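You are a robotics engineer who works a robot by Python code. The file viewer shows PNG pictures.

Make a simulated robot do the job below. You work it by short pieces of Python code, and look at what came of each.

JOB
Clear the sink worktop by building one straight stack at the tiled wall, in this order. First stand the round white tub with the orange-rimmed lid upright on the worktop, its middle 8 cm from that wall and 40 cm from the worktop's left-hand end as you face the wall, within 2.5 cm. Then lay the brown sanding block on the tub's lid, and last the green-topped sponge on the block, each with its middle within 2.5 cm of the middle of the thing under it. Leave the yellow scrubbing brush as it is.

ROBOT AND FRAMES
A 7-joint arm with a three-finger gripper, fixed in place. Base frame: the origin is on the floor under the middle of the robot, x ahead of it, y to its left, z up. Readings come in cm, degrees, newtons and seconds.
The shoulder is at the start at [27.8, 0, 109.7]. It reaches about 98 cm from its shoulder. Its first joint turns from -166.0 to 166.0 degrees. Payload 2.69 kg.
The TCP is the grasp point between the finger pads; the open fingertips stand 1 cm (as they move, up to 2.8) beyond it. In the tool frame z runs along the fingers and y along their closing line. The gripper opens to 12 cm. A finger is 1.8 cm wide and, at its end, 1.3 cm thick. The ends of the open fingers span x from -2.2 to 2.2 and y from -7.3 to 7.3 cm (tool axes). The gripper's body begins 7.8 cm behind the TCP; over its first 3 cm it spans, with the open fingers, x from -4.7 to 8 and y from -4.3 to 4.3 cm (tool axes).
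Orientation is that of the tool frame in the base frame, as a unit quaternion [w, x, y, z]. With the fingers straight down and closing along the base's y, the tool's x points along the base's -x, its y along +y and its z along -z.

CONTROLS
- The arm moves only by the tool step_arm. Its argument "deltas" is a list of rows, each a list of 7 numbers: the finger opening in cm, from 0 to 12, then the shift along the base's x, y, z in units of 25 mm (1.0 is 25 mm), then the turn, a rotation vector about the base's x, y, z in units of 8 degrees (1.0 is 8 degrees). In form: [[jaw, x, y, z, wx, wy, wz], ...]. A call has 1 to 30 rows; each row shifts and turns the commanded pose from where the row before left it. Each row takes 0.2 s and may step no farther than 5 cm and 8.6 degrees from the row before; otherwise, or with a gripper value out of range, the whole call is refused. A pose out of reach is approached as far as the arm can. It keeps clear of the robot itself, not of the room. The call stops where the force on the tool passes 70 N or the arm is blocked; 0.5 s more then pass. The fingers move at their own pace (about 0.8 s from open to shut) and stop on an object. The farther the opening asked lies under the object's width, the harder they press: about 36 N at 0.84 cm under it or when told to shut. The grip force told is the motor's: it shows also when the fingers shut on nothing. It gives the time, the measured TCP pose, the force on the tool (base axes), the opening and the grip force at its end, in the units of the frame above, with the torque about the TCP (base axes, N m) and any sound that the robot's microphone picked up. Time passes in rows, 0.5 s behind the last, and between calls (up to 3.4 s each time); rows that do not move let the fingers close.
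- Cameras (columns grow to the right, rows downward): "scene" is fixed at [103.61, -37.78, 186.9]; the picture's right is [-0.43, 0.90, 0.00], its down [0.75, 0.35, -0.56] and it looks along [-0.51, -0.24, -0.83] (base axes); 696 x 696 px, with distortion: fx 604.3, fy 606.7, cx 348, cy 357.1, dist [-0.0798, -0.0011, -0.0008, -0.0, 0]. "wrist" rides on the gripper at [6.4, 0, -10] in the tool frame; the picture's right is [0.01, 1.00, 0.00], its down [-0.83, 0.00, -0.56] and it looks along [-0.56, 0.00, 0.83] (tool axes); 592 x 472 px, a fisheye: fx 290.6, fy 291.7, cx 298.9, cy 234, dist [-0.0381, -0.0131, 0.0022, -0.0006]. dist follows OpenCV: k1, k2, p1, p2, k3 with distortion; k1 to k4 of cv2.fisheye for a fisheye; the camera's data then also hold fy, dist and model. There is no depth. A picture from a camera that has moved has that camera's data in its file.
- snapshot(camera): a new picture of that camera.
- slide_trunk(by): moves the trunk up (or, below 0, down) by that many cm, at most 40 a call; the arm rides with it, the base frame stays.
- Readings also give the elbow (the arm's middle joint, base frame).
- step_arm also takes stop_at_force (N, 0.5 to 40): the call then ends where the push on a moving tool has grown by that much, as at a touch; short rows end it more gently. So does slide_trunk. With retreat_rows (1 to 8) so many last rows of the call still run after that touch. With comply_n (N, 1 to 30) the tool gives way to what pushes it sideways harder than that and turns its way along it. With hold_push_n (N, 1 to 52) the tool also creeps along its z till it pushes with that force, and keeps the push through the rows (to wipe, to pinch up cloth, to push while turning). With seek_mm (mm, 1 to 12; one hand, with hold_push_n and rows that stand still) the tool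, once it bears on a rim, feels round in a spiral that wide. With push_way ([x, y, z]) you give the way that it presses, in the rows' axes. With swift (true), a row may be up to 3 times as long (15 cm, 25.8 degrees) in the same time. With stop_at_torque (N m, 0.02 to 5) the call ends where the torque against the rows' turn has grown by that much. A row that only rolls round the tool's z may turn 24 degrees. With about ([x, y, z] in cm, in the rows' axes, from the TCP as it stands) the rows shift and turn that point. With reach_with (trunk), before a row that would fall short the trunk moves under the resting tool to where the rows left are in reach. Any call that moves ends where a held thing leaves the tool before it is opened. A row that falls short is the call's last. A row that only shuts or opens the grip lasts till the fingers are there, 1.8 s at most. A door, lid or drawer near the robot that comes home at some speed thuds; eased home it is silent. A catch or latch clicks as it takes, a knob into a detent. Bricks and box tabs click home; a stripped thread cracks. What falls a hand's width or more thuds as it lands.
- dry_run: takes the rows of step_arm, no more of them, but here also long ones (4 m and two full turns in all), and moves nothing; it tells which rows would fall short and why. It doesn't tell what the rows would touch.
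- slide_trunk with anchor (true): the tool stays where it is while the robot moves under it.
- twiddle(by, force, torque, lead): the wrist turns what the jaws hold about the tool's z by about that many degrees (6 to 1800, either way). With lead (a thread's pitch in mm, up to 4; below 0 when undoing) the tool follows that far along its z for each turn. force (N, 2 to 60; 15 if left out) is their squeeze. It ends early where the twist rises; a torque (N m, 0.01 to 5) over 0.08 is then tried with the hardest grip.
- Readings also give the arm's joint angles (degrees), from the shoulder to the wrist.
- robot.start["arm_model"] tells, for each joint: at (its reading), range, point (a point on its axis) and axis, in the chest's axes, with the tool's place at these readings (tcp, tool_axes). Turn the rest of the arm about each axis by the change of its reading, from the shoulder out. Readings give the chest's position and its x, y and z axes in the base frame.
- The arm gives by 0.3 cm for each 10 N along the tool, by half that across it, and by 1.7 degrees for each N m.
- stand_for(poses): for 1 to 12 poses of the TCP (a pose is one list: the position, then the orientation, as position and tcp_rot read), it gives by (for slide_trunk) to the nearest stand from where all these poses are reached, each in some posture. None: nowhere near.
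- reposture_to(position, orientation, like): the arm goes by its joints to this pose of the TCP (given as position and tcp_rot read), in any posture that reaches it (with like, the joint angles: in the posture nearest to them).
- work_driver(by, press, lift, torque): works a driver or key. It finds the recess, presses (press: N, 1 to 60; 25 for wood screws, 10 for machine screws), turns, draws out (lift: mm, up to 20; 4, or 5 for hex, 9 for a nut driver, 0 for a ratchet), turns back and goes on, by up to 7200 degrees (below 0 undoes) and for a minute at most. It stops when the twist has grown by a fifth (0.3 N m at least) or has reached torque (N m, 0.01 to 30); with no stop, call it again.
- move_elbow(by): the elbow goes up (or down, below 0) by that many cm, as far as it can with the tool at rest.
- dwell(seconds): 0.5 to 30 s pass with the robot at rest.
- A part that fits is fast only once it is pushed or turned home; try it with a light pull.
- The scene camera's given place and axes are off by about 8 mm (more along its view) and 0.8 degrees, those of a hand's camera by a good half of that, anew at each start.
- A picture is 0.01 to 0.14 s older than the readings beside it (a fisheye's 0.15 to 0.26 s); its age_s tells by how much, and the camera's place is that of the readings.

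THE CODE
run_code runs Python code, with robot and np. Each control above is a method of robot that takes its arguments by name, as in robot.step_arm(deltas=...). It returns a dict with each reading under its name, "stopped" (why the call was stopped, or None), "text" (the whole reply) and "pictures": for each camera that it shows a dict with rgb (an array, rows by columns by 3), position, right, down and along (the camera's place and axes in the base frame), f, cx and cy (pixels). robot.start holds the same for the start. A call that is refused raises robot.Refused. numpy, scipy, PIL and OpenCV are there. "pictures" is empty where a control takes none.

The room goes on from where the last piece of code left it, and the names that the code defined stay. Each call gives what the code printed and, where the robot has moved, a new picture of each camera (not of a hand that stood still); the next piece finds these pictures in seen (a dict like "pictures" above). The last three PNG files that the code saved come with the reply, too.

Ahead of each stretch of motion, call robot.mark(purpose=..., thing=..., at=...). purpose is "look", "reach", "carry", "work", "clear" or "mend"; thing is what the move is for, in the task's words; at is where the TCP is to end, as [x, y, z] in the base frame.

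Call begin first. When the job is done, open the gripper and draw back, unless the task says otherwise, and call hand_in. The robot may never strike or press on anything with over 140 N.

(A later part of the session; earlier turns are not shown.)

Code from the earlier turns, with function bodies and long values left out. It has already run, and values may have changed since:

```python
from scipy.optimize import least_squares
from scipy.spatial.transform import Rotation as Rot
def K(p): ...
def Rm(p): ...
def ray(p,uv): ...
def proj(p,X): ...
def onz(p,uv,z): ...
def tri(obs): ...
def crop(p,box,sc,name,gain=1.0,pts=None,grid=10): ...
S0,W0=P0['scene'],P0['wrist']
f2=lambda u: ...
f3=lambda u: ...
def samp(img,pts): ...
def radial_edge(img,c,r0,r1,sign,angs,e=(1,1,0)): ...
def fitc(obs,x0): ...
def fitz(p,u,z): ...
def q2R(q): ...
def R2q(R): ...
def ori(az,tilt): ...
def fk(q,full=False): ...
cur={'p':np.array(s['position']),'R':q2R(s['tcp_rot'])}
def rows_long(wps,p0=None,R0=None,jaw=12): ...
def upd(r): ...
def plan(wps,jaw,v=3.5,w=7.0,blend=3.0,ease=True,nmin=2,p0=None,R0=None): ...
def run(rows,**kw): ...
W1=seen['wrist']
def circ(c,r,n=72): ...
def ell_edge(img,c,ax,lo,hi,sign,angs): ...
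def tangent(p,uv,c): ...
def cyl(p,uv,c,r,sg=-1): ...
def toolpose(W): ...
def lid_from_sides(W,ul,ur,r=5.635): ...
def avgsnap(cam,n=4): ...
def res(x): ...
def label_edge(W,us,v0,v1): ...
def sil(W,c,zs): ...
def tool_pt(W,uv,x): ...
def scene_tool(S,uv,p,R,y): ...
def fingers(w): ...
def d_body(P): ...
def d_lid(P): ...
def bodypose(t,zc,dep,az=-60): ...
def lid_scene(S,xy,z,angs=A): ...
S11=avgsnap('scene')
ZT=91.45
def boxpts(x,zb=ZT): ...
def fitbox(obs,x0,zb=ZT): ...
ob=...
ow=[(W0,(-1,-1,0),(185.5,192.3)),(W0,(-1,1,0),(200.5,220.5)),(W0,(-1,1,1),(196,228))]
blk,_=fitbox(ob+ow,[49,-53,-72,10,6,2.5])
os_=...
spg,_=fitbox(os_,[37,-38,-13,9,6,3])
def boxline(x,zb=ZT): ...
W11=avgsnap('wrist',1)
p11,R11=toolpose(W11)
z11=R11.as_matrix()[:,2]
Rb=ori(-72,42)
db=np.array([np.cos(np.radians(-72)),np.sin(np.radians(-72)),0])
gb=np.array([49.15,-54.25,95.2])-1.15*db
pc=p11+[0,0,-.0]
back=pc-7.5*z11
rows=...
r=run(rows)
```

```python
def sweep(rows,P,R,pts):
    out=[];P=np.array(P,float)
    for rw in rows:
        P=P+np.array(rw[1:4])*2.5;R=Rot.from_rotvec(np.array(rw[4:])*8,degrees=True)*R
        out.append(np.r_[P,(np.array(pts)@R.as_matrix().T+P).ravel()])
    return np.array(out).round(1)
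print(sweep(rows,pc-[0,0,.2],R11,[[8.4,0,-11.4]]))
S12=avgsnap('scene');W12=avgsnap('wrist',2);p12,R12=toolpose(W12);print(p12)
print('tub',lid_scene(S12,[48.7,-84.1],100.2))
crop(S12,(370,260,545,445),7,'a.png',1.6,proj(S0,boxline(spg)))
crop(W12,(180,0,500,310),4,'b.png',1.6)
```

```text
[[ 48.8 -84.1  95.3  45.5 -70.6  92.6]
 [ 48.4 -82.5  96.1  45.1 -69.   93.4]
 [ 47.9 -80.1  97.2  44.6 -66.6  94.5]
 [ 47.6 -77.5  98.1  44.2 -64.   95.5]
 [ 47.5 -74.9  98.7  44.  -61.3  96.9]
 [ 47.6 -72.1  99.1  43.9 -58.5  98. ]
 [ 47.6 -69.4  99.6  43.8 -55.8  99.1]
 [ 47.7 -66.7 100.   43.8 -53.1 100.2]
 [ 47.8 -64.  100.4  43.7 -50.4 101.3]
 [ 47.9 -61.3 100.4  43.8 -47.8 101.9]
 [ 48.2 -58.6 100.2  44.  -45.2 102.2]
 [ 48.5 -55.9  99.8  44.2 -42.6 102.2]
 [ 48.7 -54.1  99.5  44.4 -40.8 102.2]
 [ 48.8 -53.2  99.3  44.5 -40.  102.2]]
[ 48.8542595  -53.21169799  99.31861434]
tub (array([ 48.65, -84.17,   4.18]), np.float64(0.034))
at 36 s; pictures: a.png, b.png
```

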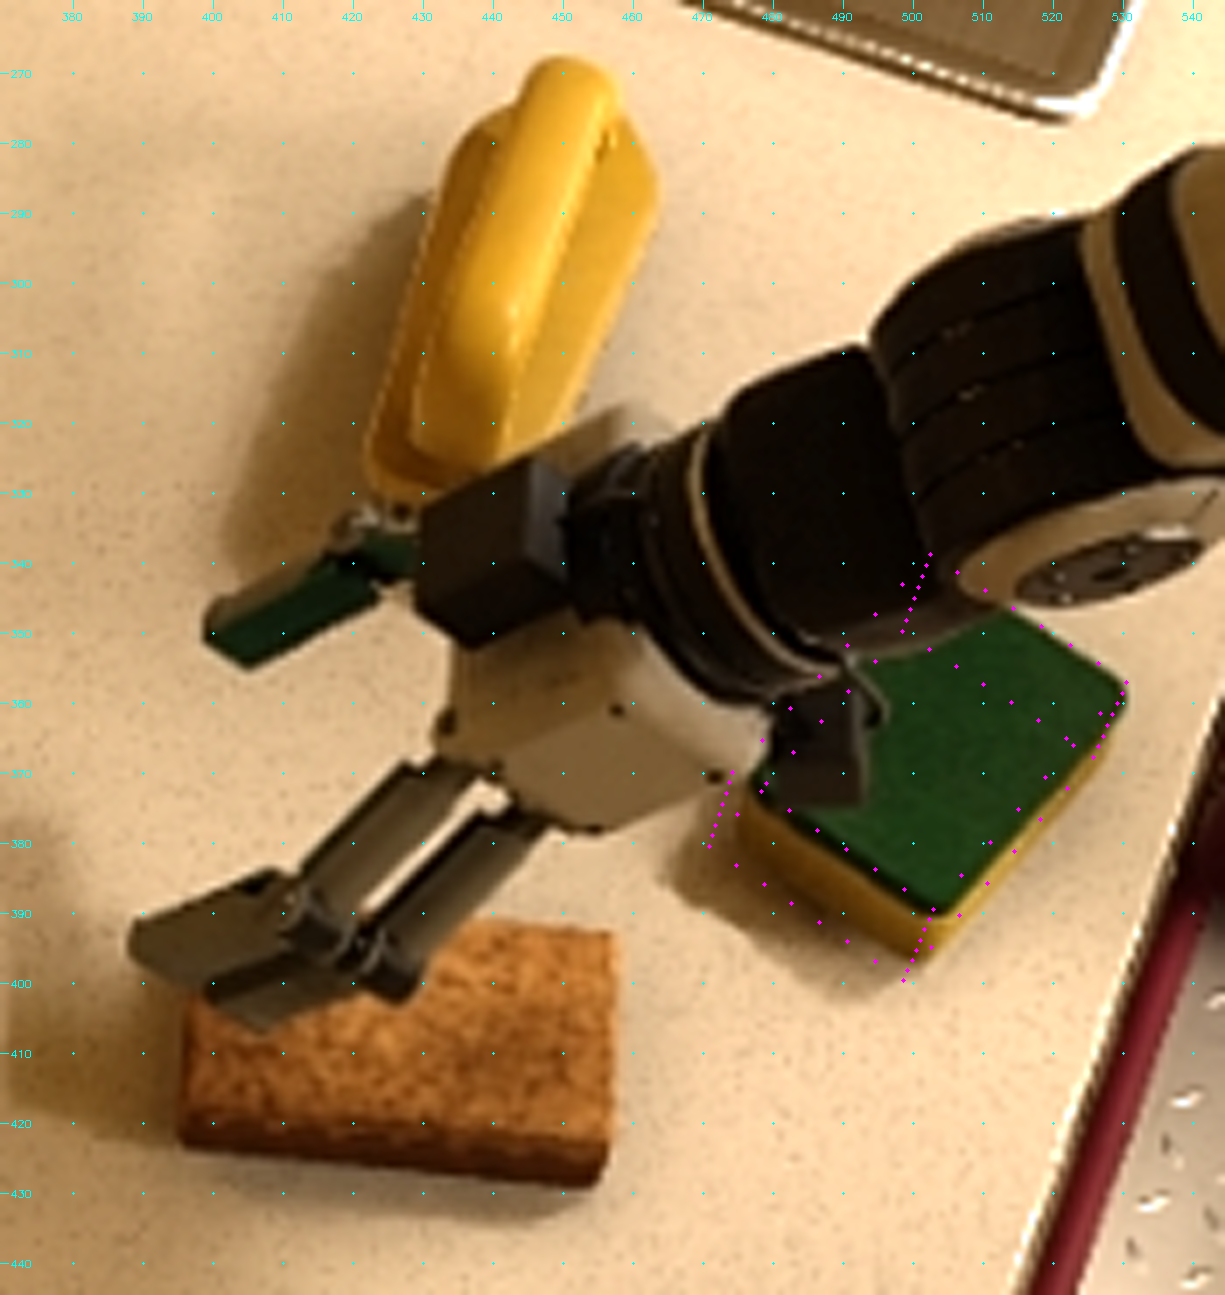

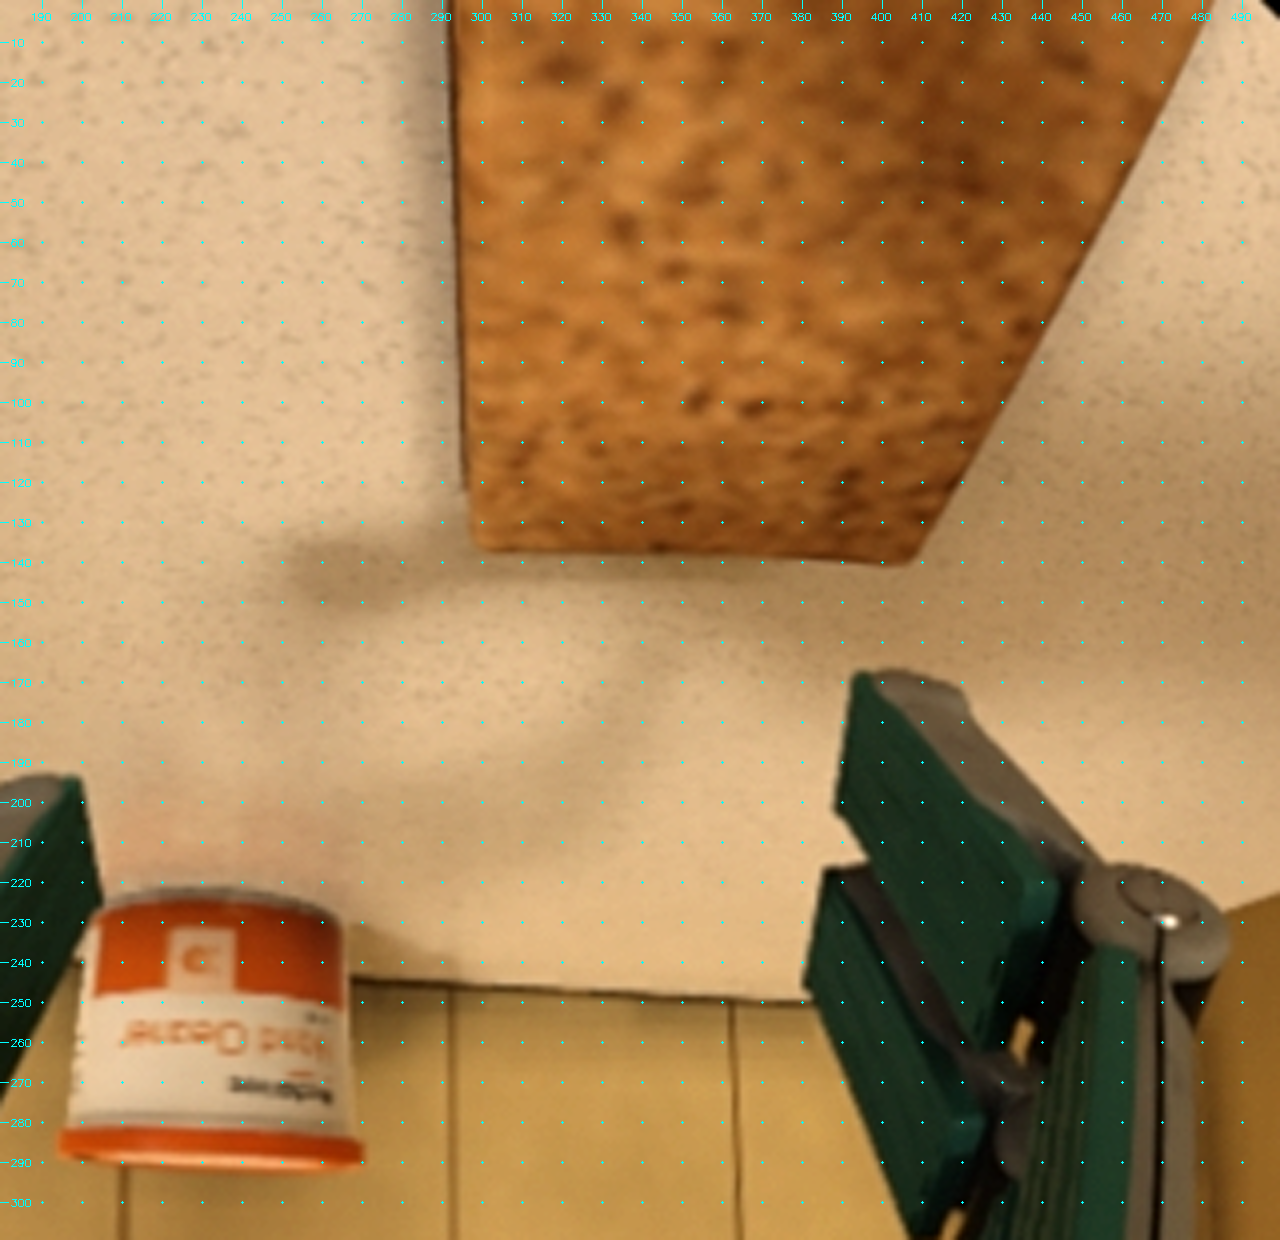

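```python
ob=[(S12,(-1,-1,1),(457.5,392.5)),(S12,(-1,1,1),(457.3,421.8)),(S12,(1,1,1),(395.5,416.5)),(S12,(1,1,0),(395,423.3)),(S12,(-1,1,0),(455,429.5))]
print(fitbox(ob,[49,-48,-72,10,6,2.5]))
for z in (93.8,94.0,94.2):
    X=onz(W12,np.array([(297.5,137),(408.5,140.5),(293,2),(481,2)]),z);print(z,X.round(2).tolist(),np.linalg.norm(X[0]-X[1]).round(2))
    d1=X[0]-X[2];d2=X[1]-X[3];az=[np.degrees(np.arctan2(d[1],d[0])) for d in(d1,d2)];a=np.radians(np.mean(az));print(az,(X[0]+X[1])/2-5.3*np.array([np.cos(a),np.sin(a),0]))
print('tub by wrist',lid_from_sides(W12,(194,285),(271,289)))
```

```text
(array([ 50.01, -47.72, -70.87,  10.7 ,   5.96,   2.68]), array([ 0.1,  0. , -0. ,  0.2,  0.2, -0.2, -0.3,  0.2, -0. , -0.3]))
93.8 [[49.43, -54.7, 93.8], [55.19, -52.62, 93.8], [46.73, -46.83, 93.8], [52.05, -43.47, 93.8]] 6.13
[np.float64(-71.08529963725462), np.float64(-71.04127322299688)] [ 50.59127292 -48.64511727  93.8       ]
94.0 [[49.34, -54.41, 94.0], [54.97, -52.38, 94.0], [46.7, -46.73, 94.0], [51.9, -43.44, 94.0]] 5.98
[np.float64(-71.08529963725462), np.float64(-71.0412732229969)] [ 50.43077589 -48.3796607   94.        ]
94.2 [[49.24, -54.12, 94.2], [54.74, -52.14, 94.2], [46.67, -46.62, 94.2], [51.74, -43.41, 94.2]] 5.84
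[np.float64(-71.08529963725465), np.float64(-71.04127322299689)] [ 50.27027887 -48.11420412  94.2       ]
tub by wrist [ 49.18723893 -84.59662176  99.90073321]
at 36 s; pictures: none, as the robot has not moved
```

```python
Rb=ori(-71,42);db=np.array([np.cos(np.radians(-71)),np.sin(np.radians(-71)),0])
cb=np.array([50.45,-48.35,95.15]);gb=cb-1.15*db
robot.mark(purpose='reach',thing='brown sanding block',at=[float(x) for x in gb])
r=run(plan([(gb+[0.3,-.9,3.0],Rb),(gb,Rb)],9,v=1.6,blend=1.5,p0=p12,R0=R12))
W13=avgsnap('wrist',2);p13,R13=toolpose(W13);print(p13-gb)
```

```text
t: 37.7
position: [50.31, -47.13, 95.02]
tcp_rot: [0.292, 0.542, 0.76, -0.208]
contact_force: [0.7, -0.4, -0.1]
torque: [-0.04, -0.03, 0.01]
opening: 9.02
gripper_force: 0.0
joint angles: [40.9, 27.1, -24.3, 133.2, -7.7, -19.9, 20.6]
elbow: [42.63, -15.18, 143.08]
joints allow a turn about the tool's z of: [290.0, -300.0]
trunk travel left (down, up): [-39.4, 19.2]
chest position: [28.0, 0.02, 109.55]
chest axes: [[1.0, 0.0, -0.0008], [0.0, 1.0, 0.0005], [0.0008, -0.0005, 1.0]]
[0.04309771 0.19313676 0.00822053]
at 38 s; pictures: scene, wrist
```

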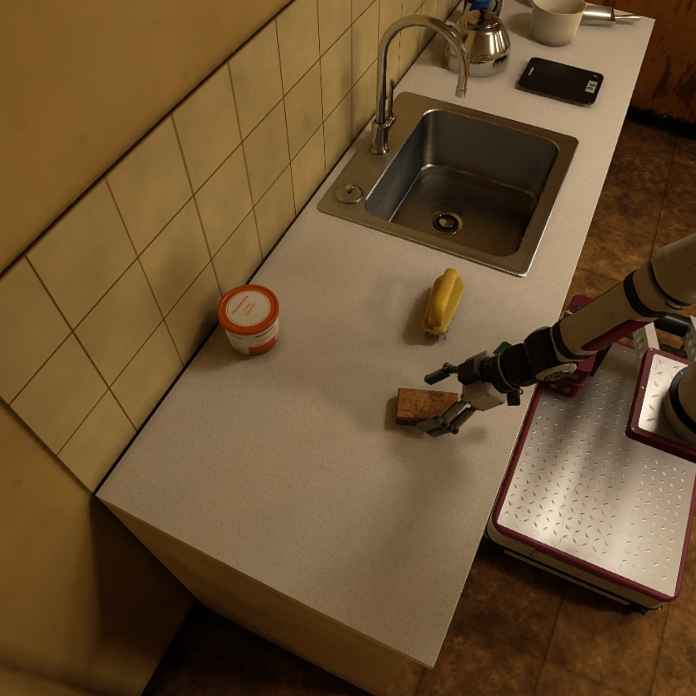

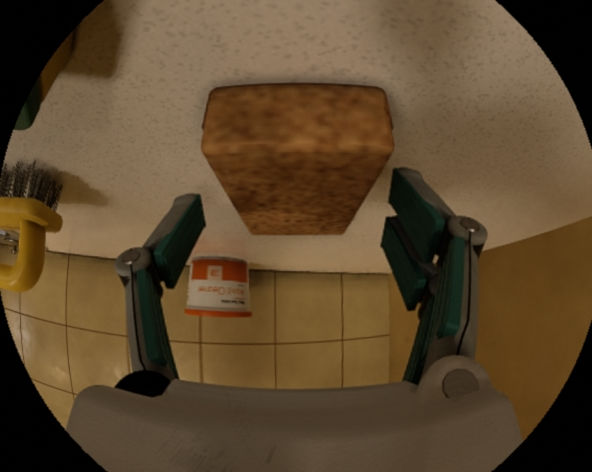

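```python
ow=[(W13,(-1,-1,1),(202,151)),(W13,(-1,1,1),(394,151)),(W13,(1,-1,1),(250,234.5)),(W13,(1,1,1),(344,234.5)),(W13,(-1,-1,0),(209,87)),(W13,(-1,1,0),(386,87))]
for zb in (91.2,91.4):print(fitbox(ow,[50,-48,-71,10.7,6,2.6],zb))
r=run([[5.2,0,0,0,0,0,0]]*2)
W14=avgsnap('wrist',1);p14,R14=toolpose(W14);zb_pick=cur['p'][2]
if 5.5<r['opening']<6.6 and r['gripper_force']>10:
    robot.mark(purpose='carry',thing='brown sanding block',at=[48.9,-83.9,104.0])
    r=run(plan([(cur['p']+[0,-3,6],cur['R'])],5.2,v=2.5))
```

```text
(array([ 50.5 , -47.9 , -71.17,  10.28,   5.9 ,   2.61]), array([-3. , -0.8,  2. , -0.1,  0.2, -0.1,  0.4,  0.2,  3.2,  0.4, -2.6,
        1. ]))
(array([ 50.39, -47.57, -71.17,   9.99,   5.73,   2.54]), array([-3. , -0.8,  2. , -0.1,  0.2, -0.1,  0.4,  0.2,  3.2,  0.4, -2.6,
        1. ]))
t: 38.7
position: [50.3, -47.08, 95.28]
tcp_rot: [0.292, 0.542, 0.76, -0.208]
contact_force: [0.1, 0.3, 0.3]
mean force: [0.17, 0.04, 0.52]
torque: [0.02, 0.02, 0.01]
opening: 6.16
gripper_force: 32.7
joint angles: [40.9, 26.9, -24.3, 133.3, -7.7, -19.9, 20.6]
elbow: [42.47, -14.95, 143.14]
joints allow a turn about the tool's z of: [290.0, -300.0]
trunk travel left (down, up): [-39.4, 19.2]
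chest position: [27.99, 0.03, 109.55]
chest axes: [[1.0, 0.0, -0.0007], [0.0, 1.0, 0.0005], [0.0007, -0.0005, 1.0]]
t: 40.7
position: [50.26, -50.23, 101.06]
tcp_rot: [0.292, 0.542, 0.76, -0.208]
contact_force: [0.6, -0.5, 0.3]
torque: [0.0, -0.04, 0.01]
opening: 6.16
gripper_force: 32.6
joint angles: [45.9, 20.5, -20.9, 126.7, -12.6, -7.9, 21.4]
elbow: [38.83, -13.2, 145.2]
joints allow a turn about the tool's z of: [300.0, -310.0]
trunk travel left (down, up): [-39.4, 19.2]
chest position: [27.99, 0.02, 109.55]
chest axes: [[1.0, 0.0, -0.0008], [0.0, 1.0, 0.0005], [0.0008, -0.0005, 1.0]]
at 41 s; pictures: scene, wrist
```

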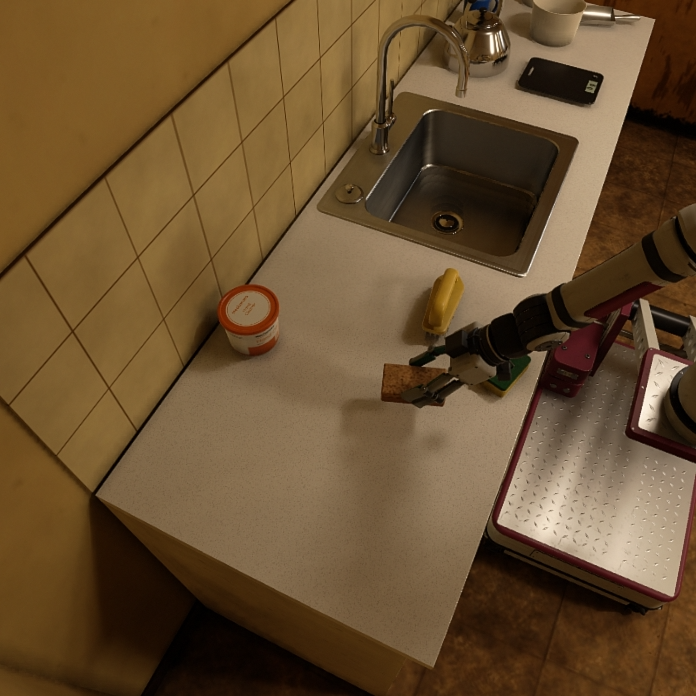

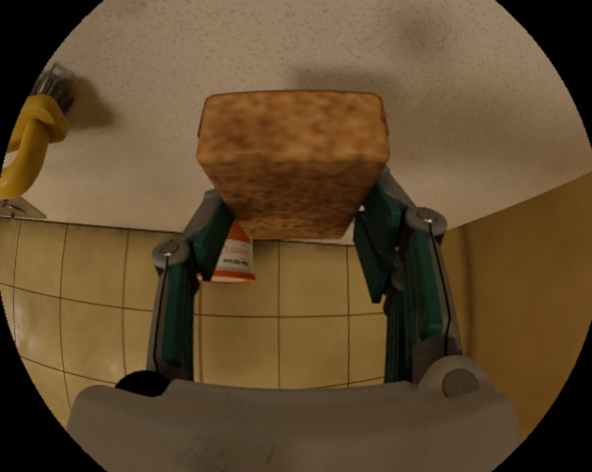

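```python
W15=seen['wrist'];p15,R15=toolpose(W15)
print('tub',lid_scene(avgsnap('scene',2),[48.7,-84.1],100.2))
Rp=ori(-76,42);dp=np.array([np.cos(np.radians(-76)),np.sin(np.radians(-76)),0])
hb=np.array([49.15,-84.9,105.6])-1.2*dp
rows=plan([((49.6,-66,107.5),ori(-73.5,42)),(hb+[0,3,1.2],Rp),(hb,Rp)],5.2,v=3.0,blend=5,p0=p15,R0=R15)
print(len(rows),robot.dry_run(deltas=rows)['text'])
robot.mark(purpose='carry',thing='brown sanding block',at=[float(hb[0]),float(hb[1]),104.0])
r=run(rows)
S16=avgsnap('scene');W16=avgsnap('wrist',2);p16,R16=toolpose(W16);print(p16)
crop(S16,(195,235,335,365),9,'a.png',1.6)
crop(W16,(130,0,460,280),4,'b.png',1.6)
```

```text
tub (array([ 48.65, -84.17,   4.18]), np.float64(0.032))
14 every row is in reach
t: 44.1
position: [48.97, -83.93, 105.52]
tcp_rot: [0.283, 0.575, 0.736, -0.22]
contact_force: [0.2, 0.5, -0.6]
torque: [0.02, 0.0, -0.01]
opening: 6.16
gripper_force: 32.7
joint angles: [80.4, 60.0, 13.3, 41.7, -16.5, 37.2, 7.1]
elbow: [34.83, -35.19, 126.14]
joints allow a turn about the tool's z of: [190.0, -190.0]
trunk travel left (down, up): [-39.4, 19.2]
chest position: [27.86, -0.1, 109.45]
chest axes: [[1.0, 0.0, -0.0007], [0.0, 1.0, 0.0013], [0.0007, -0.0013, 1.0]]
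[ 48.8055338  -83.88788529 105.66756238]
at 44 s; pictures: scene, wrist, a.png, b.png
```

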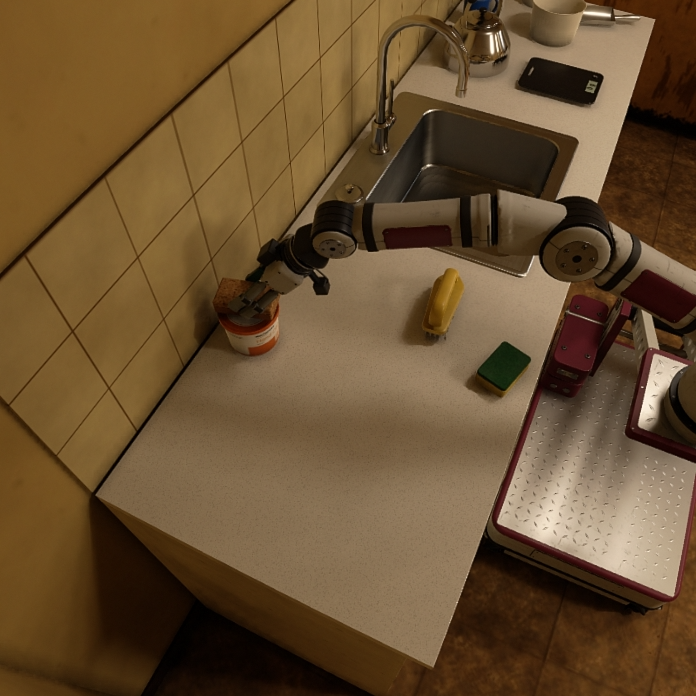

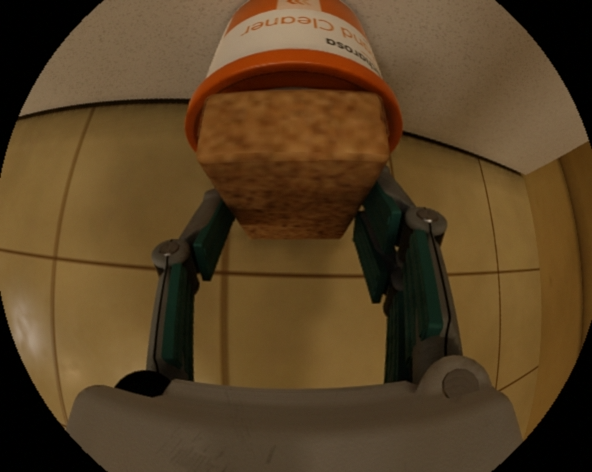

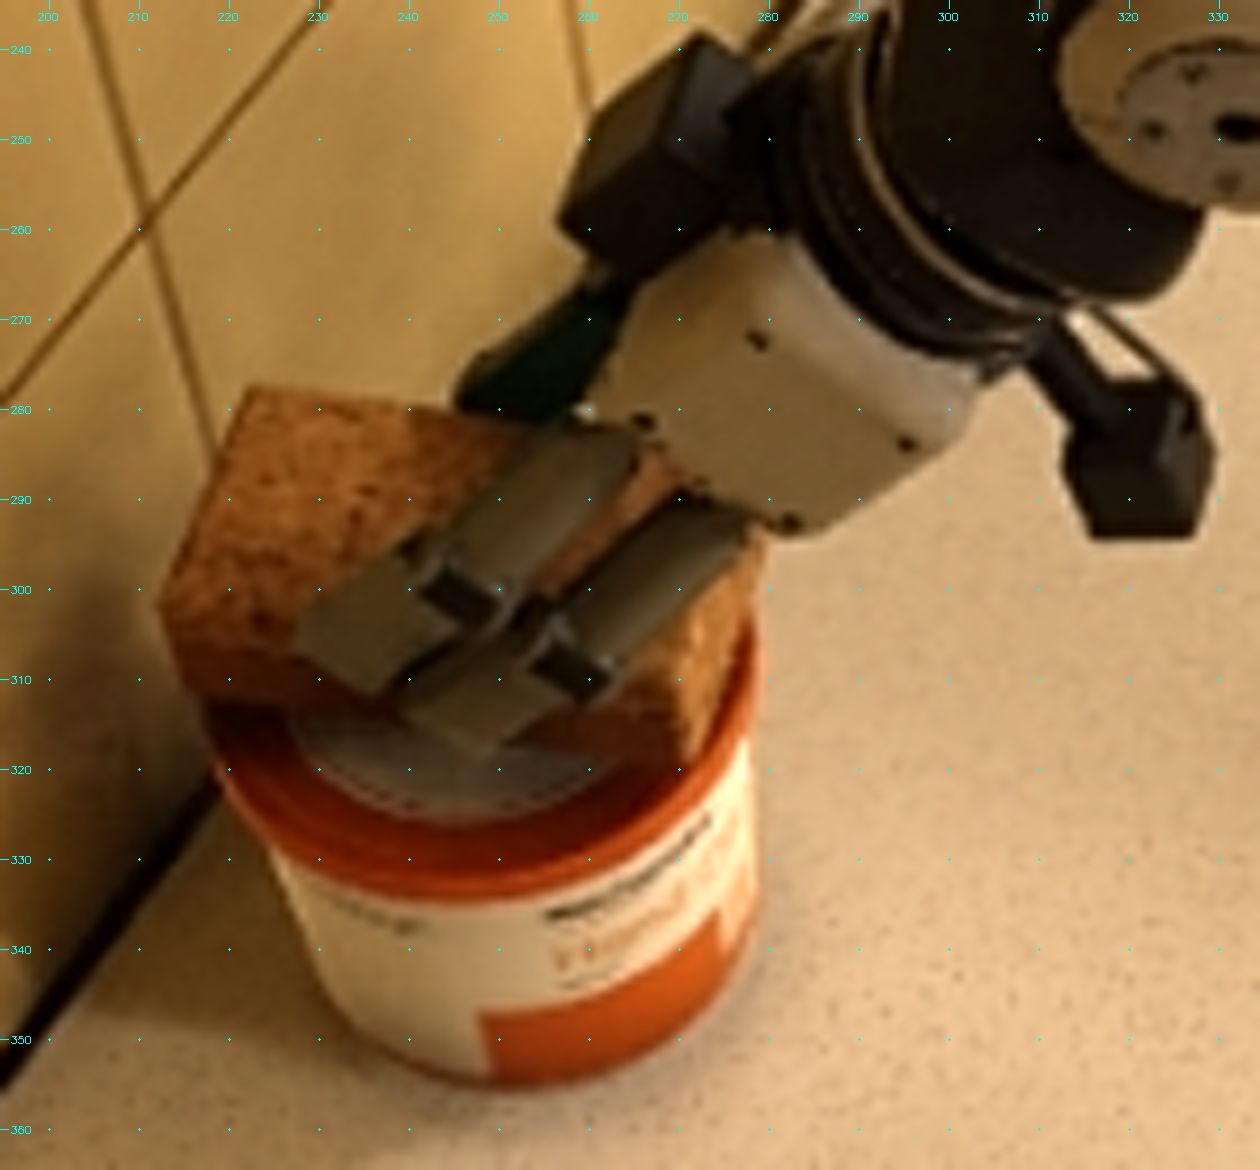

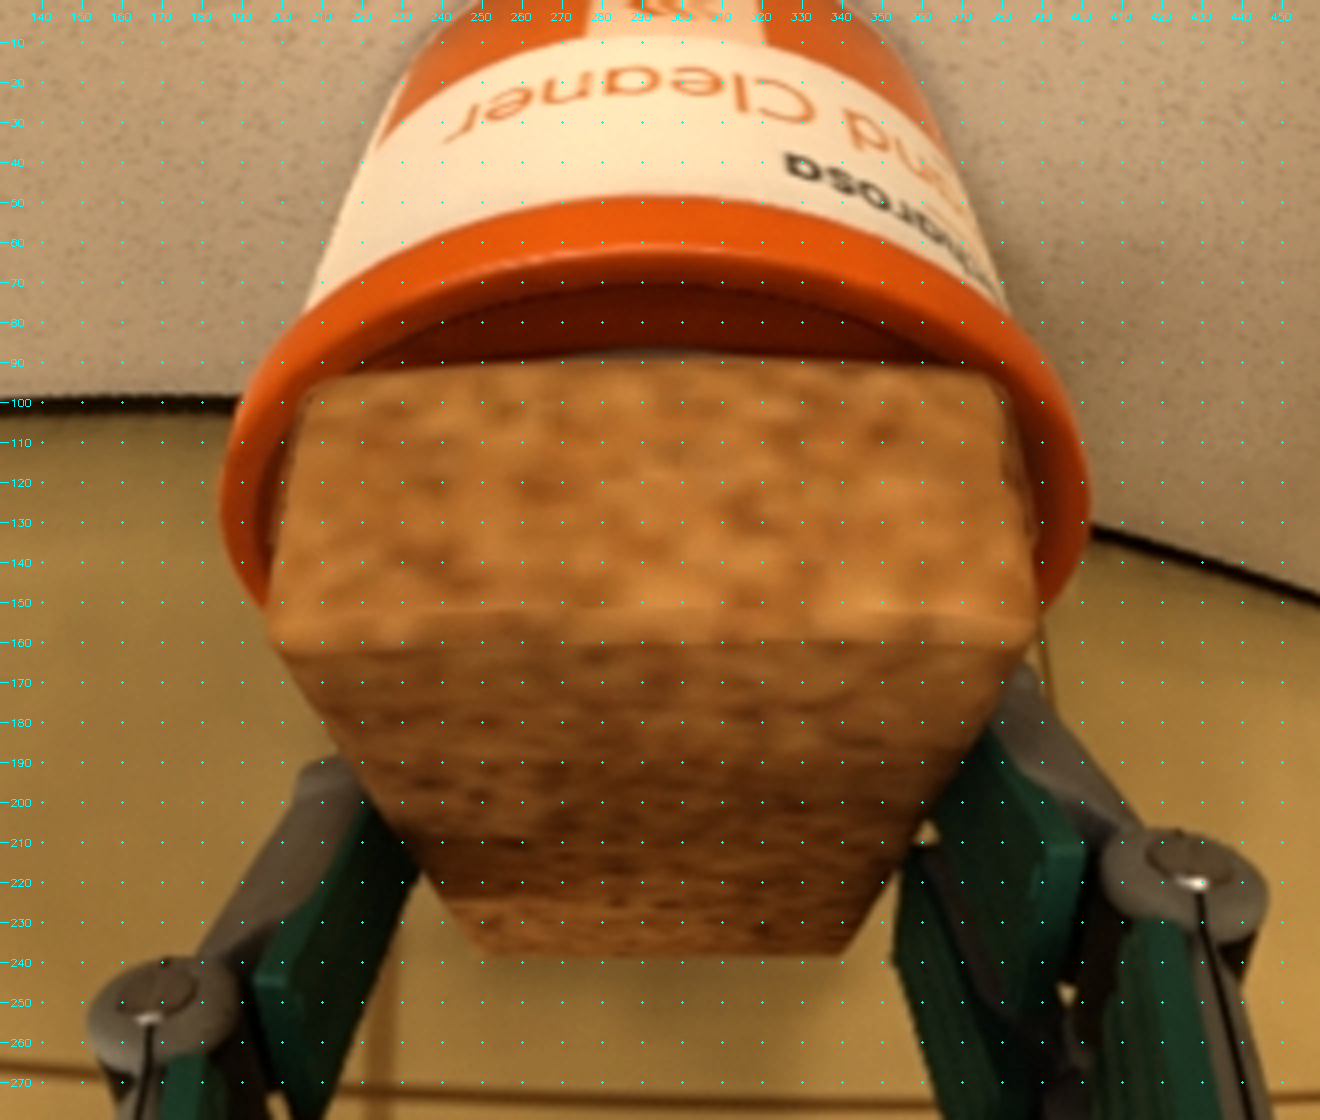

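```python
zb=91.45+(p16[2]-p13[2])+.12
ob=[(S16,(1,-1,1),(222,277.3)),(S16,(1,1,1),(211.7,301.5)),(S16,(1,1,0),(215,312)),(S16,(-1,1,0),(271.5,319.5))]
o=least_squares(lambda x:np.concatenate([proj(p,boxpts([*x,10.7,5.96,2.62],zb)[k])-u for p,k,u in ob]),[48.6,-84,-76]);print(zb,o.x,o.fun.round(1))
d=np.array([48.65,-84.17])-o.x[:2];print('offset',d,'lid by wrist',lid_from_sides(W16,(184.5,126),(402,125)))
assert np.linalg.norm(d)<1
robot.mark(purpose='carry',thing='brown sanding block',at=[float(p16[0]+d[0]),float(p16[1]+d[1]),103.9])
rows=[[5.2,d[0]/3/2.5,d[1]/3/2.5,-.35/2.5,0,0,0]]*3+[[5.2,0,0,-.15/2.5,0,0,0]]*8
r=run(rows,stop_at_force=3.5)
```

```text
102.07934184741579 [ 48.87489455 -83.76092115 -75.06489233] [-0.2 -0.5  0.1  0.6 -0.6 -0.6  0.7  0.4]
offset [-0.22489455 -0.40907885] lid by wrist [ 49.04550613 -85.40146523 100.84775481]
t: 45.9
position: [48.64, -84.25, 104.33]
tcp_rot: [0.283, 0.574, 0.736, -0.219]
contact_force: [-0.9, 0.5, 0.4]
torque: [0.02, -0.02, -0.02]
opening: 6.16
gripper_force: 32.8
joint angles: [80.5, 61.2, 13.2, 41.0, -16.4, 36.7, 6.8]
elbow: [34.76, -35.59, 124.91]
joints allow a turn about the tool's z of: [190.0, -190.0]
trunk travel left (down, up): [-39.4, 19.2]
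chest position: [27.86, -0.09, 109.45]
chest axes: [[1.0, 0.0, -0.0007], [0.0, 1.0, 0.0012], [0.0007, -0.0012, 1.0]]
stopped in row 6: the force on the tool changed by as much as was asked; the commanded pose now lies on the row's line, as far along as the tool got
at 46 s; pictures: scene, wrist
```

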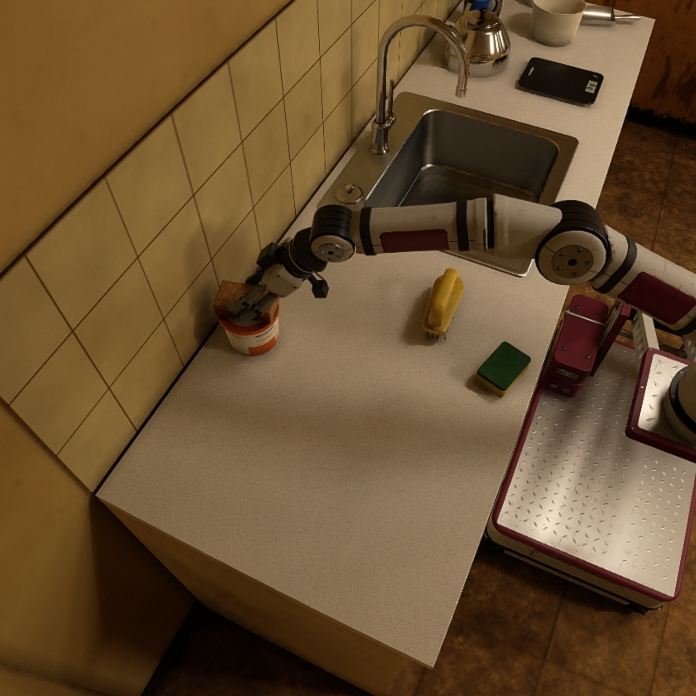

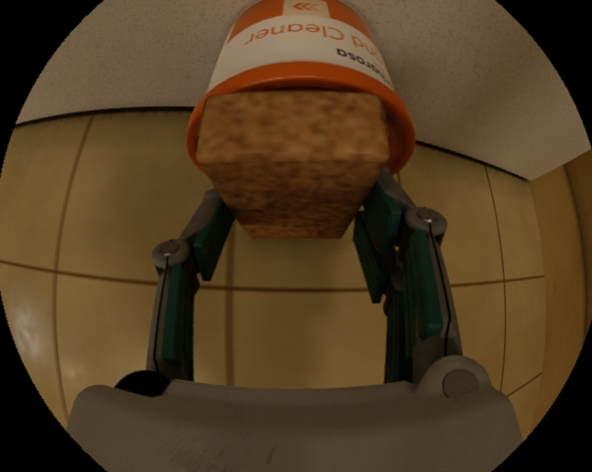

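```python
W17=seen['wrist'];p17,R17=toolpose(W17);print(p17)
print('brush top',tri([(S0,(437,318)),(W0,(134,138))]))
Rs=ori(-16.3,42);ds=np.array([np.cos(np.radians(-16.3)),np.sin(np.radians(-16.3)),0])
gs=np.array([36.9,-38.35,95.2])-1.15*ds
back=p17-6.5*R17.as_matrix()[:,2]
rows=plan([(back,R17),((40.5,-45,106.5),ori(-25,42)),(gs+[0,0,4.8],Rs)],9,v=3.2,w=6,blend=4,p0=p17,R0=R17)
print(len(rows),robot.dry_run(deltas=rows+[[9,0,0,-4.8/2.5,0,0,0]])['text'])
print(sweep(rows,p17,R17,[[.9,-5.8,2.1],[2.2,4.5,2.1],[7.4,0,-9.4]]))
```

```text
[ 48.54504462 -84.33191709 104.49566162]
brush top (array([ 32.89479786, -53.54432508,  97.47836939]), [np.float64(1.371539416552201), np.float64(1.371539416552182)])
19 every row is in reach
[[ 48.4 -83.7 105.3  42.9 -85.8 103.1  52.7 -82.3 102.2  45.5 -72.2 107.3]
 [ 48.  -82.3 106.8  42.6 -84.4 104.6  52.3 -81.  103.8  45.2 -70.9 108.9]
 [ 47.5 -80.  108.3  42.  -82.1 106.2  51.8 -78.6 105.3  44.6 -68.5 110.4]
 [ 46.9 -77.3 109.   41.6 -79.8 106.8  51.1 -75.7 106.   43.2 -66.1 111. ]
 [ 46.3 -74.3 108.9  41.2 -77.2 106.7  50.4 -72.3 105.8  41.8 -63.4 110.9]
 [ 45.7 -71.2 108.6  40.9 -74.5 106.4  49.6 -69.  105.6  40.4 -60.7 110.6]
 [ 45.1 -68.2 108.4  40.5 -71.8 106.2  48.8 -65.6 105.3  39.  -58.1 110.4]
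 [ 44.5 -65.1 108.1  40.2 -69.1 105.9  48.  -62.3 105.1  37.6 -55.6 110.2]
 [ 43.9 -62.1 107.9  39.9 -66.4 105.7  47.2 -59.  104.8  36.3 -53.1 109.9]
 [ 43.3 -59.  107.6  39.7 -63.6 105.5  46.3 -55.7 104.6  35.  -50.6 109.7]
 [ 42.7 -56.  107.4  39.4 -60.8 105.2  45.5 -52.4 104.4  33.8 -48.2 109.4]
 [ 42.1 -52.9 107.1  39.2 -58.  105.   44.6 -49.2 104.1  32.6 -45.9 109.2]
 [ 41.5 -49.9 106.9  39.  -55.2 104.7  43.7 -45.9 103.9  31.5 -43.6 108.9]
 [ 40.8 -46.9 106.4  38.7 -52.4 104.3  42.7 -42.8 103.4  30.3 -41.5 108.5]
 [ 39.8 -44.3 105.4  38.1 -49.9 103.3  41.4 -40.1 102.4  29.  -39.6 107.5]
 [ 38.6 -42.1 103.8  37.1 -47.8 101.7  40.  -37.8 100.8  27.6 -37.8 105.8]
 [ 37.2 -40.1 101.9  36.  -45.8  99.7  38.4 -35.7  98.9  26.  -36.3 103.9]
 [ 36.3 -38.7 100.6  35.2 -44.5  98.5  37.4 -34.3  97.6  25.  -35.2 102.7]
 [ 35.8 -38.  100.   34.9 -43.8  97.8  36.8 -33.6  97.   24.5 -34.7 102. ]]
at 46 s; pictures: scene, wrist
```

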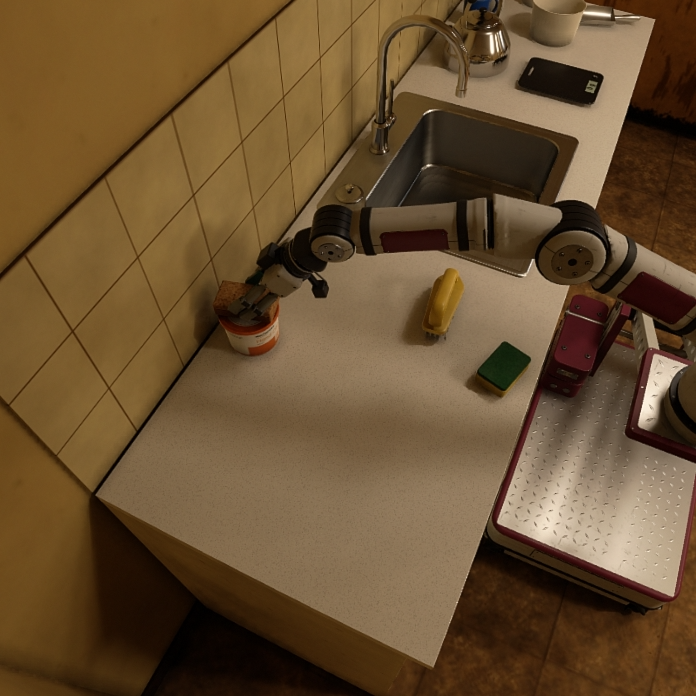

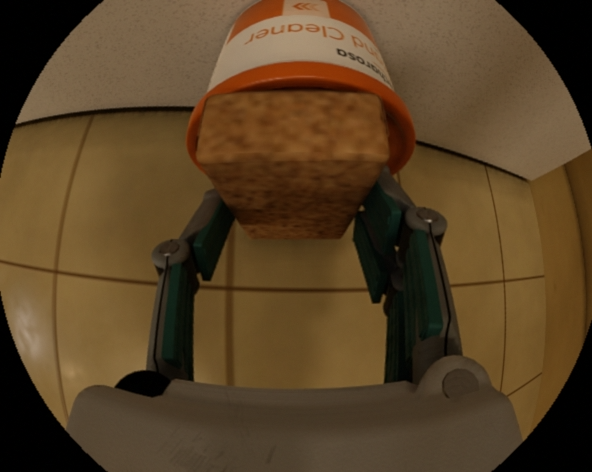

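```python
robot.mark(purpose='clear',thing='brown sanding block',at=[float(x) for x in back])
r=run([[9,0,0,0,0,0,0]])
assert r['opening']>8.5
robot.mark(purpose='reach',thing='green-topped sponge',at=[float(x) for x in gs])
r=run(rows)
S18=avgsnap('scene');W18=avgsnap('wrist',2);p18,R18=toolpose(W18);print(p18)
crop(S18,(195,255,305,365),10,'a.png',1.6)
crop(W18,(170,0,430,220),5,'b.png',1.6)
```

```text
t: 47.1
position: [48.8, -84.31, 104.5]
tcp_rot: [0.283, 0.574, 0.736, -0.219]
contact_force: [0.0, 0.3, 0.3]
mean force: [0.03, 0.1, 0.22]
torque: [0.0, 0.03, 0.03]
opening: 9.01
gripper_force: 0.1
joint angles: [80.5, 61.1, 13.2, 41.1, -16.4, 36.7, 6.9]
elbow: [34.61, -35.46, 125.61]
joints allow a turn about the tool's z of: [190.0, -190.0]
trunk travel left (down, up): [-39.4, 19.2]
chest position: [27.86, -0.1, 109.45]
chest axes: [[1.0, 0.0, -0.0007], [0.0, 1.0, 0.0012], [0.0007, -0.0012, 1.0]]
t: 51.9
position: [35.96, -37.91, 99.96]
tcp_rot: [0.356, 0.129, 0.924, -0.05]
contact_force: [-0.7, -0.4, 0.9]
torque: [0.05, 0.01, -0.02]
opening: 9.01
gripper_force: 0.0
joint angles: [163.5, 43.6, 77.8, 136.0, -3.3, 22.1, -75.3]
elbow: [2.6, -11.67, 137.77]
joints allow a turn about the tool's z of: [310.0, -100.0]
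trunk travel left (down, up): [-39.4, 19.2]
chest position: [27.88, -0.01, 109.62]
chest axes: [[1.0, 0.0, -0.0004], [0.0, 1.0, 0.0004], [0.0004, -0.0004, 1.0]]
[ 35.82743436 -38.10874661  99.98498914]
at 52 s; pictures: scene, wrist, a.png, b.png
```

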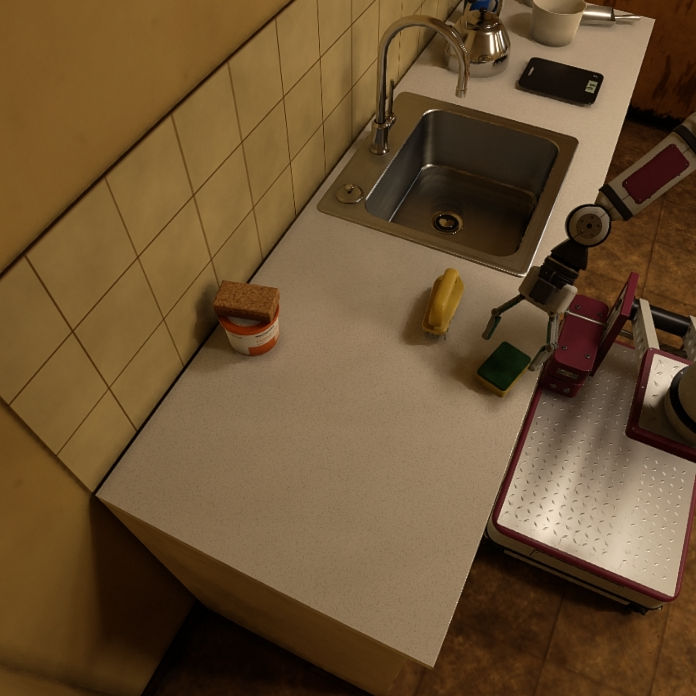

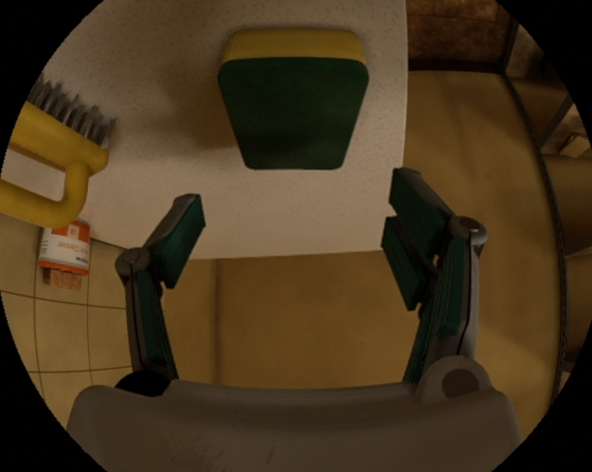

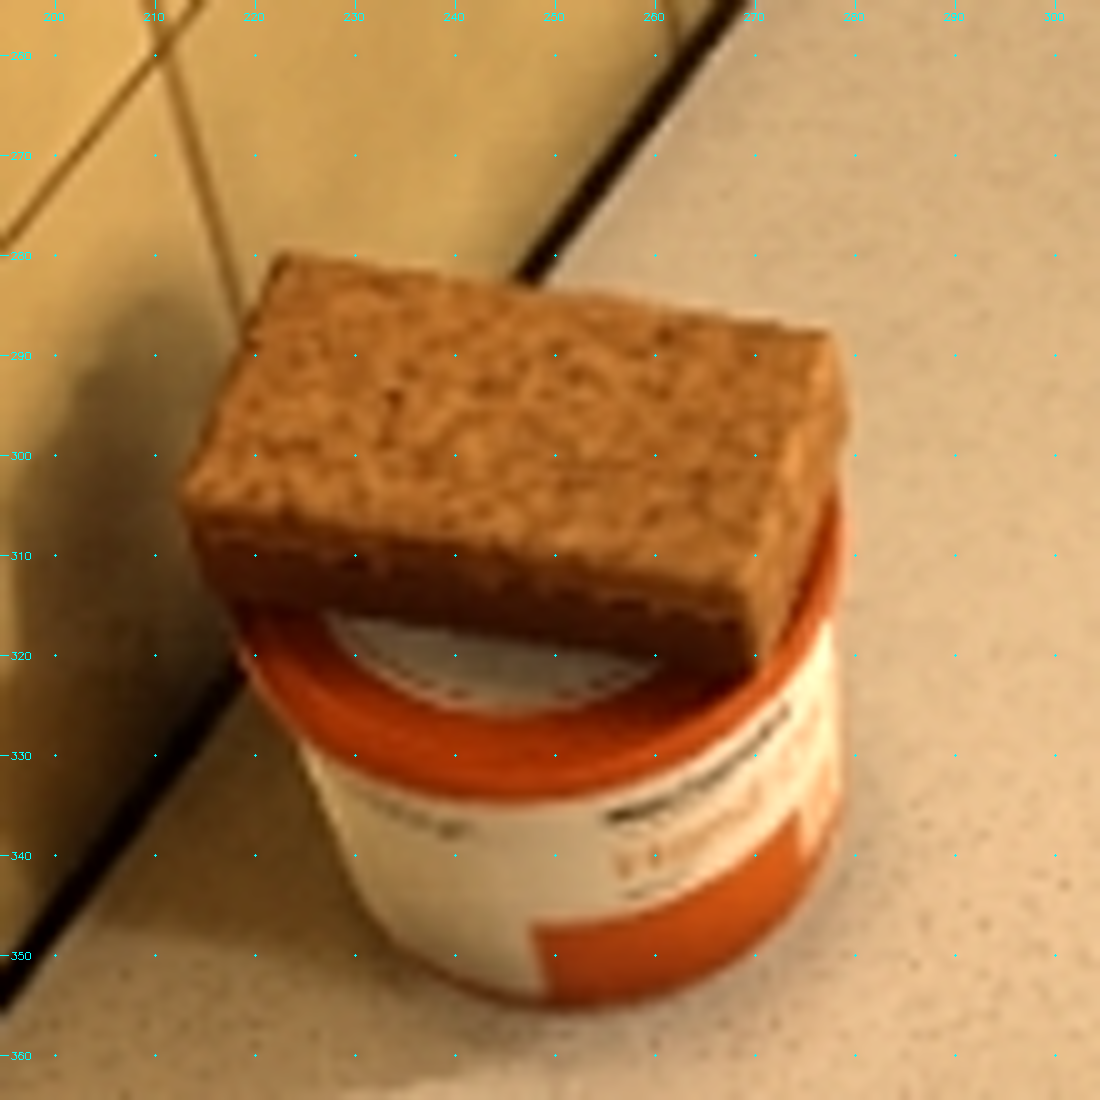

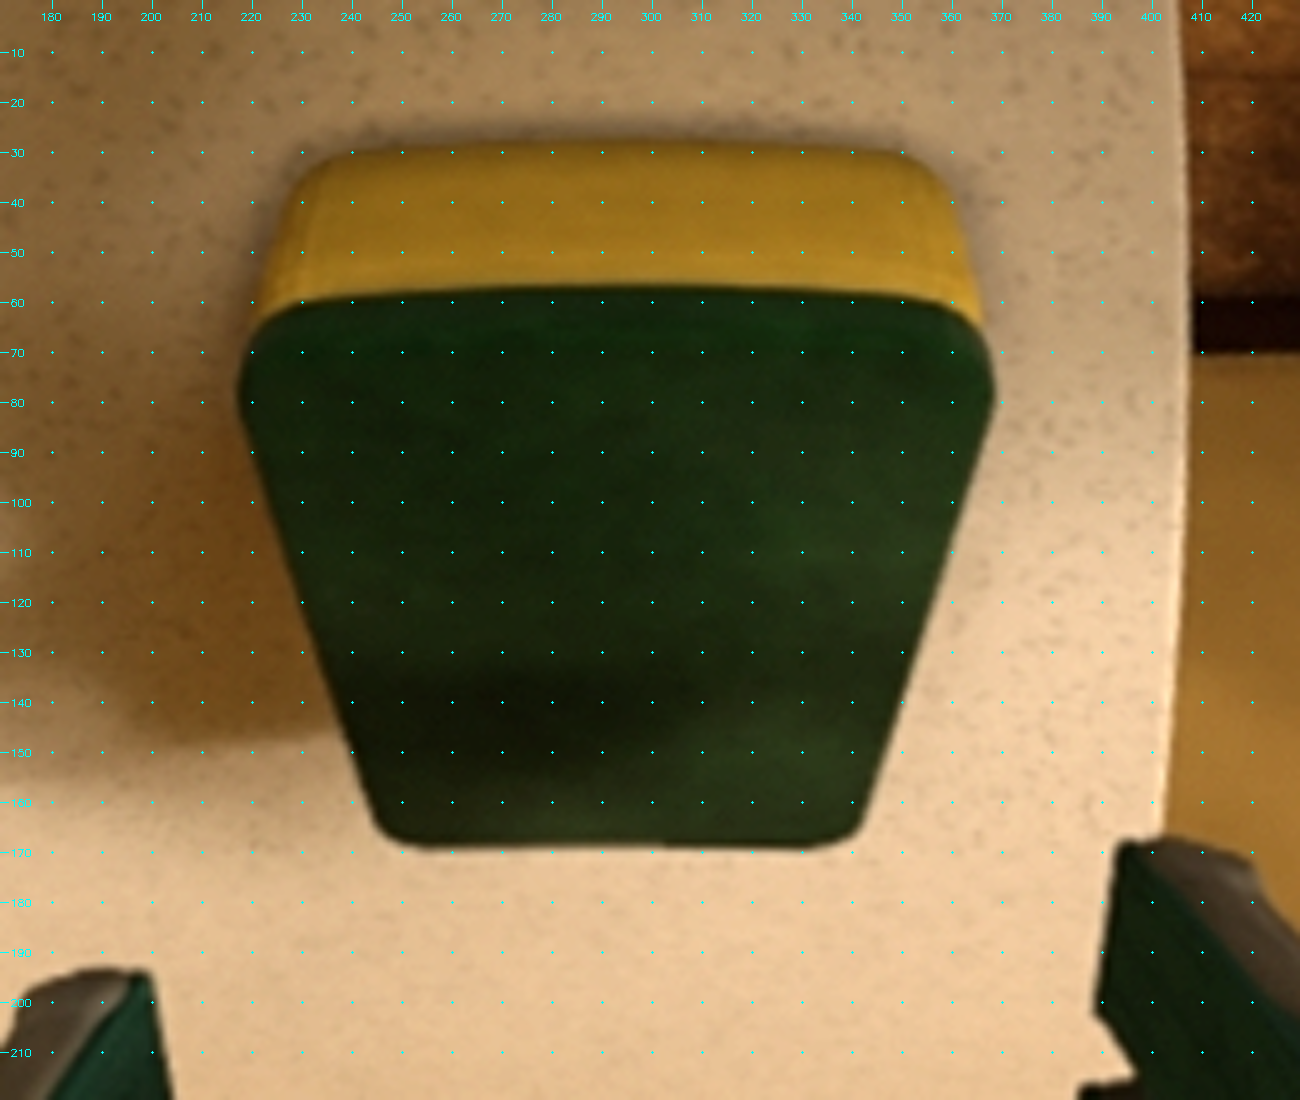

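```python
ow=[(W18,(-1,-1,1),(214.5,72)),(W18,(-1,1,1),(371,72)),(W18,(1,-1,1),(246.5,169.5)),(W18,(1,1,1),(340.5,169.5)),(W18,(-1,-1,0),(229,31)),(W18,(-1,1,0),(359,31))]
sp,_=fitbox(ow,[37,-38,-16,9,6,3],91.35);print(sp,_)
ob=[(S18,(1,-1,1),(222.5,279.3)),(S18,(1,1,1),(212.5,304.3)),(S18,(-1,-1,1),(277.7,287.5)),(S18,(-1,1,1),(268.8,312.7)),(S18,(1,1,0),(215.5,314.5)),(S18,(-1,1,0),(270.5,322.3))]
bk,_=fitbox(ob,[48.6,-84,-76,10.7,6,2.6],100.55);print(bk,_)
ds=np.array([np.cos(np.radians(sp[2])),np.sin(np.radians(sp[2])),0]);Rs=ori(sp[2],42)
gs=np.array([sp[0],sp[1],95.25])-1.05*ds
down=plan([(gs,Rs)],9,v=1.6,p0=p18,R0=R18)
hs=np.array([p17[0]+.15,p17[1]-.05,p17[2]+2.7+1.8])
carry=plan([(gs+[.5,-1,8],Rs),((42,-52,108.5),ori(-38,42)),(hs+[-1,6,1.3],Rp),(hs,Rp)],5.7,v=3,w=6,blend=4,p0=gs,R0=Rs)
print(gs,len(down),len(carry),robot.dry_run(deltas=(down+carry)[:30])['text'])
print(robot.dry_run(deltas=rows_long([(gs,Rs),(gs+[.5,-1,8],Rs),((42,-52,108.5),ori(-38,42)),(hs+[-1,6,1.3],Rp),(hs,Rp)],p18,R18,9))['text'])
```

```text
[ 36.73 -38.53 -16.44   8.93   6.12   3.09] [ 0.9  0.2 -0.8  0.4  0.3 -0.3 -0.1  0.2 -1.2 -0.4  1.  -0.3]
[ 48.51 -84.28 -75.35  10.4    5.94   2.84] [ 0.1  0.1  0.   0.  -0.3 -0.2  0.1  0.1 -0.1 -0.3  0.1  0.3]
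[ 35.72292754 -38.23283833  95.25      ] 5 21 every row is in reach
every row is in reach
at 52 s; pictures: scene, wrist
```

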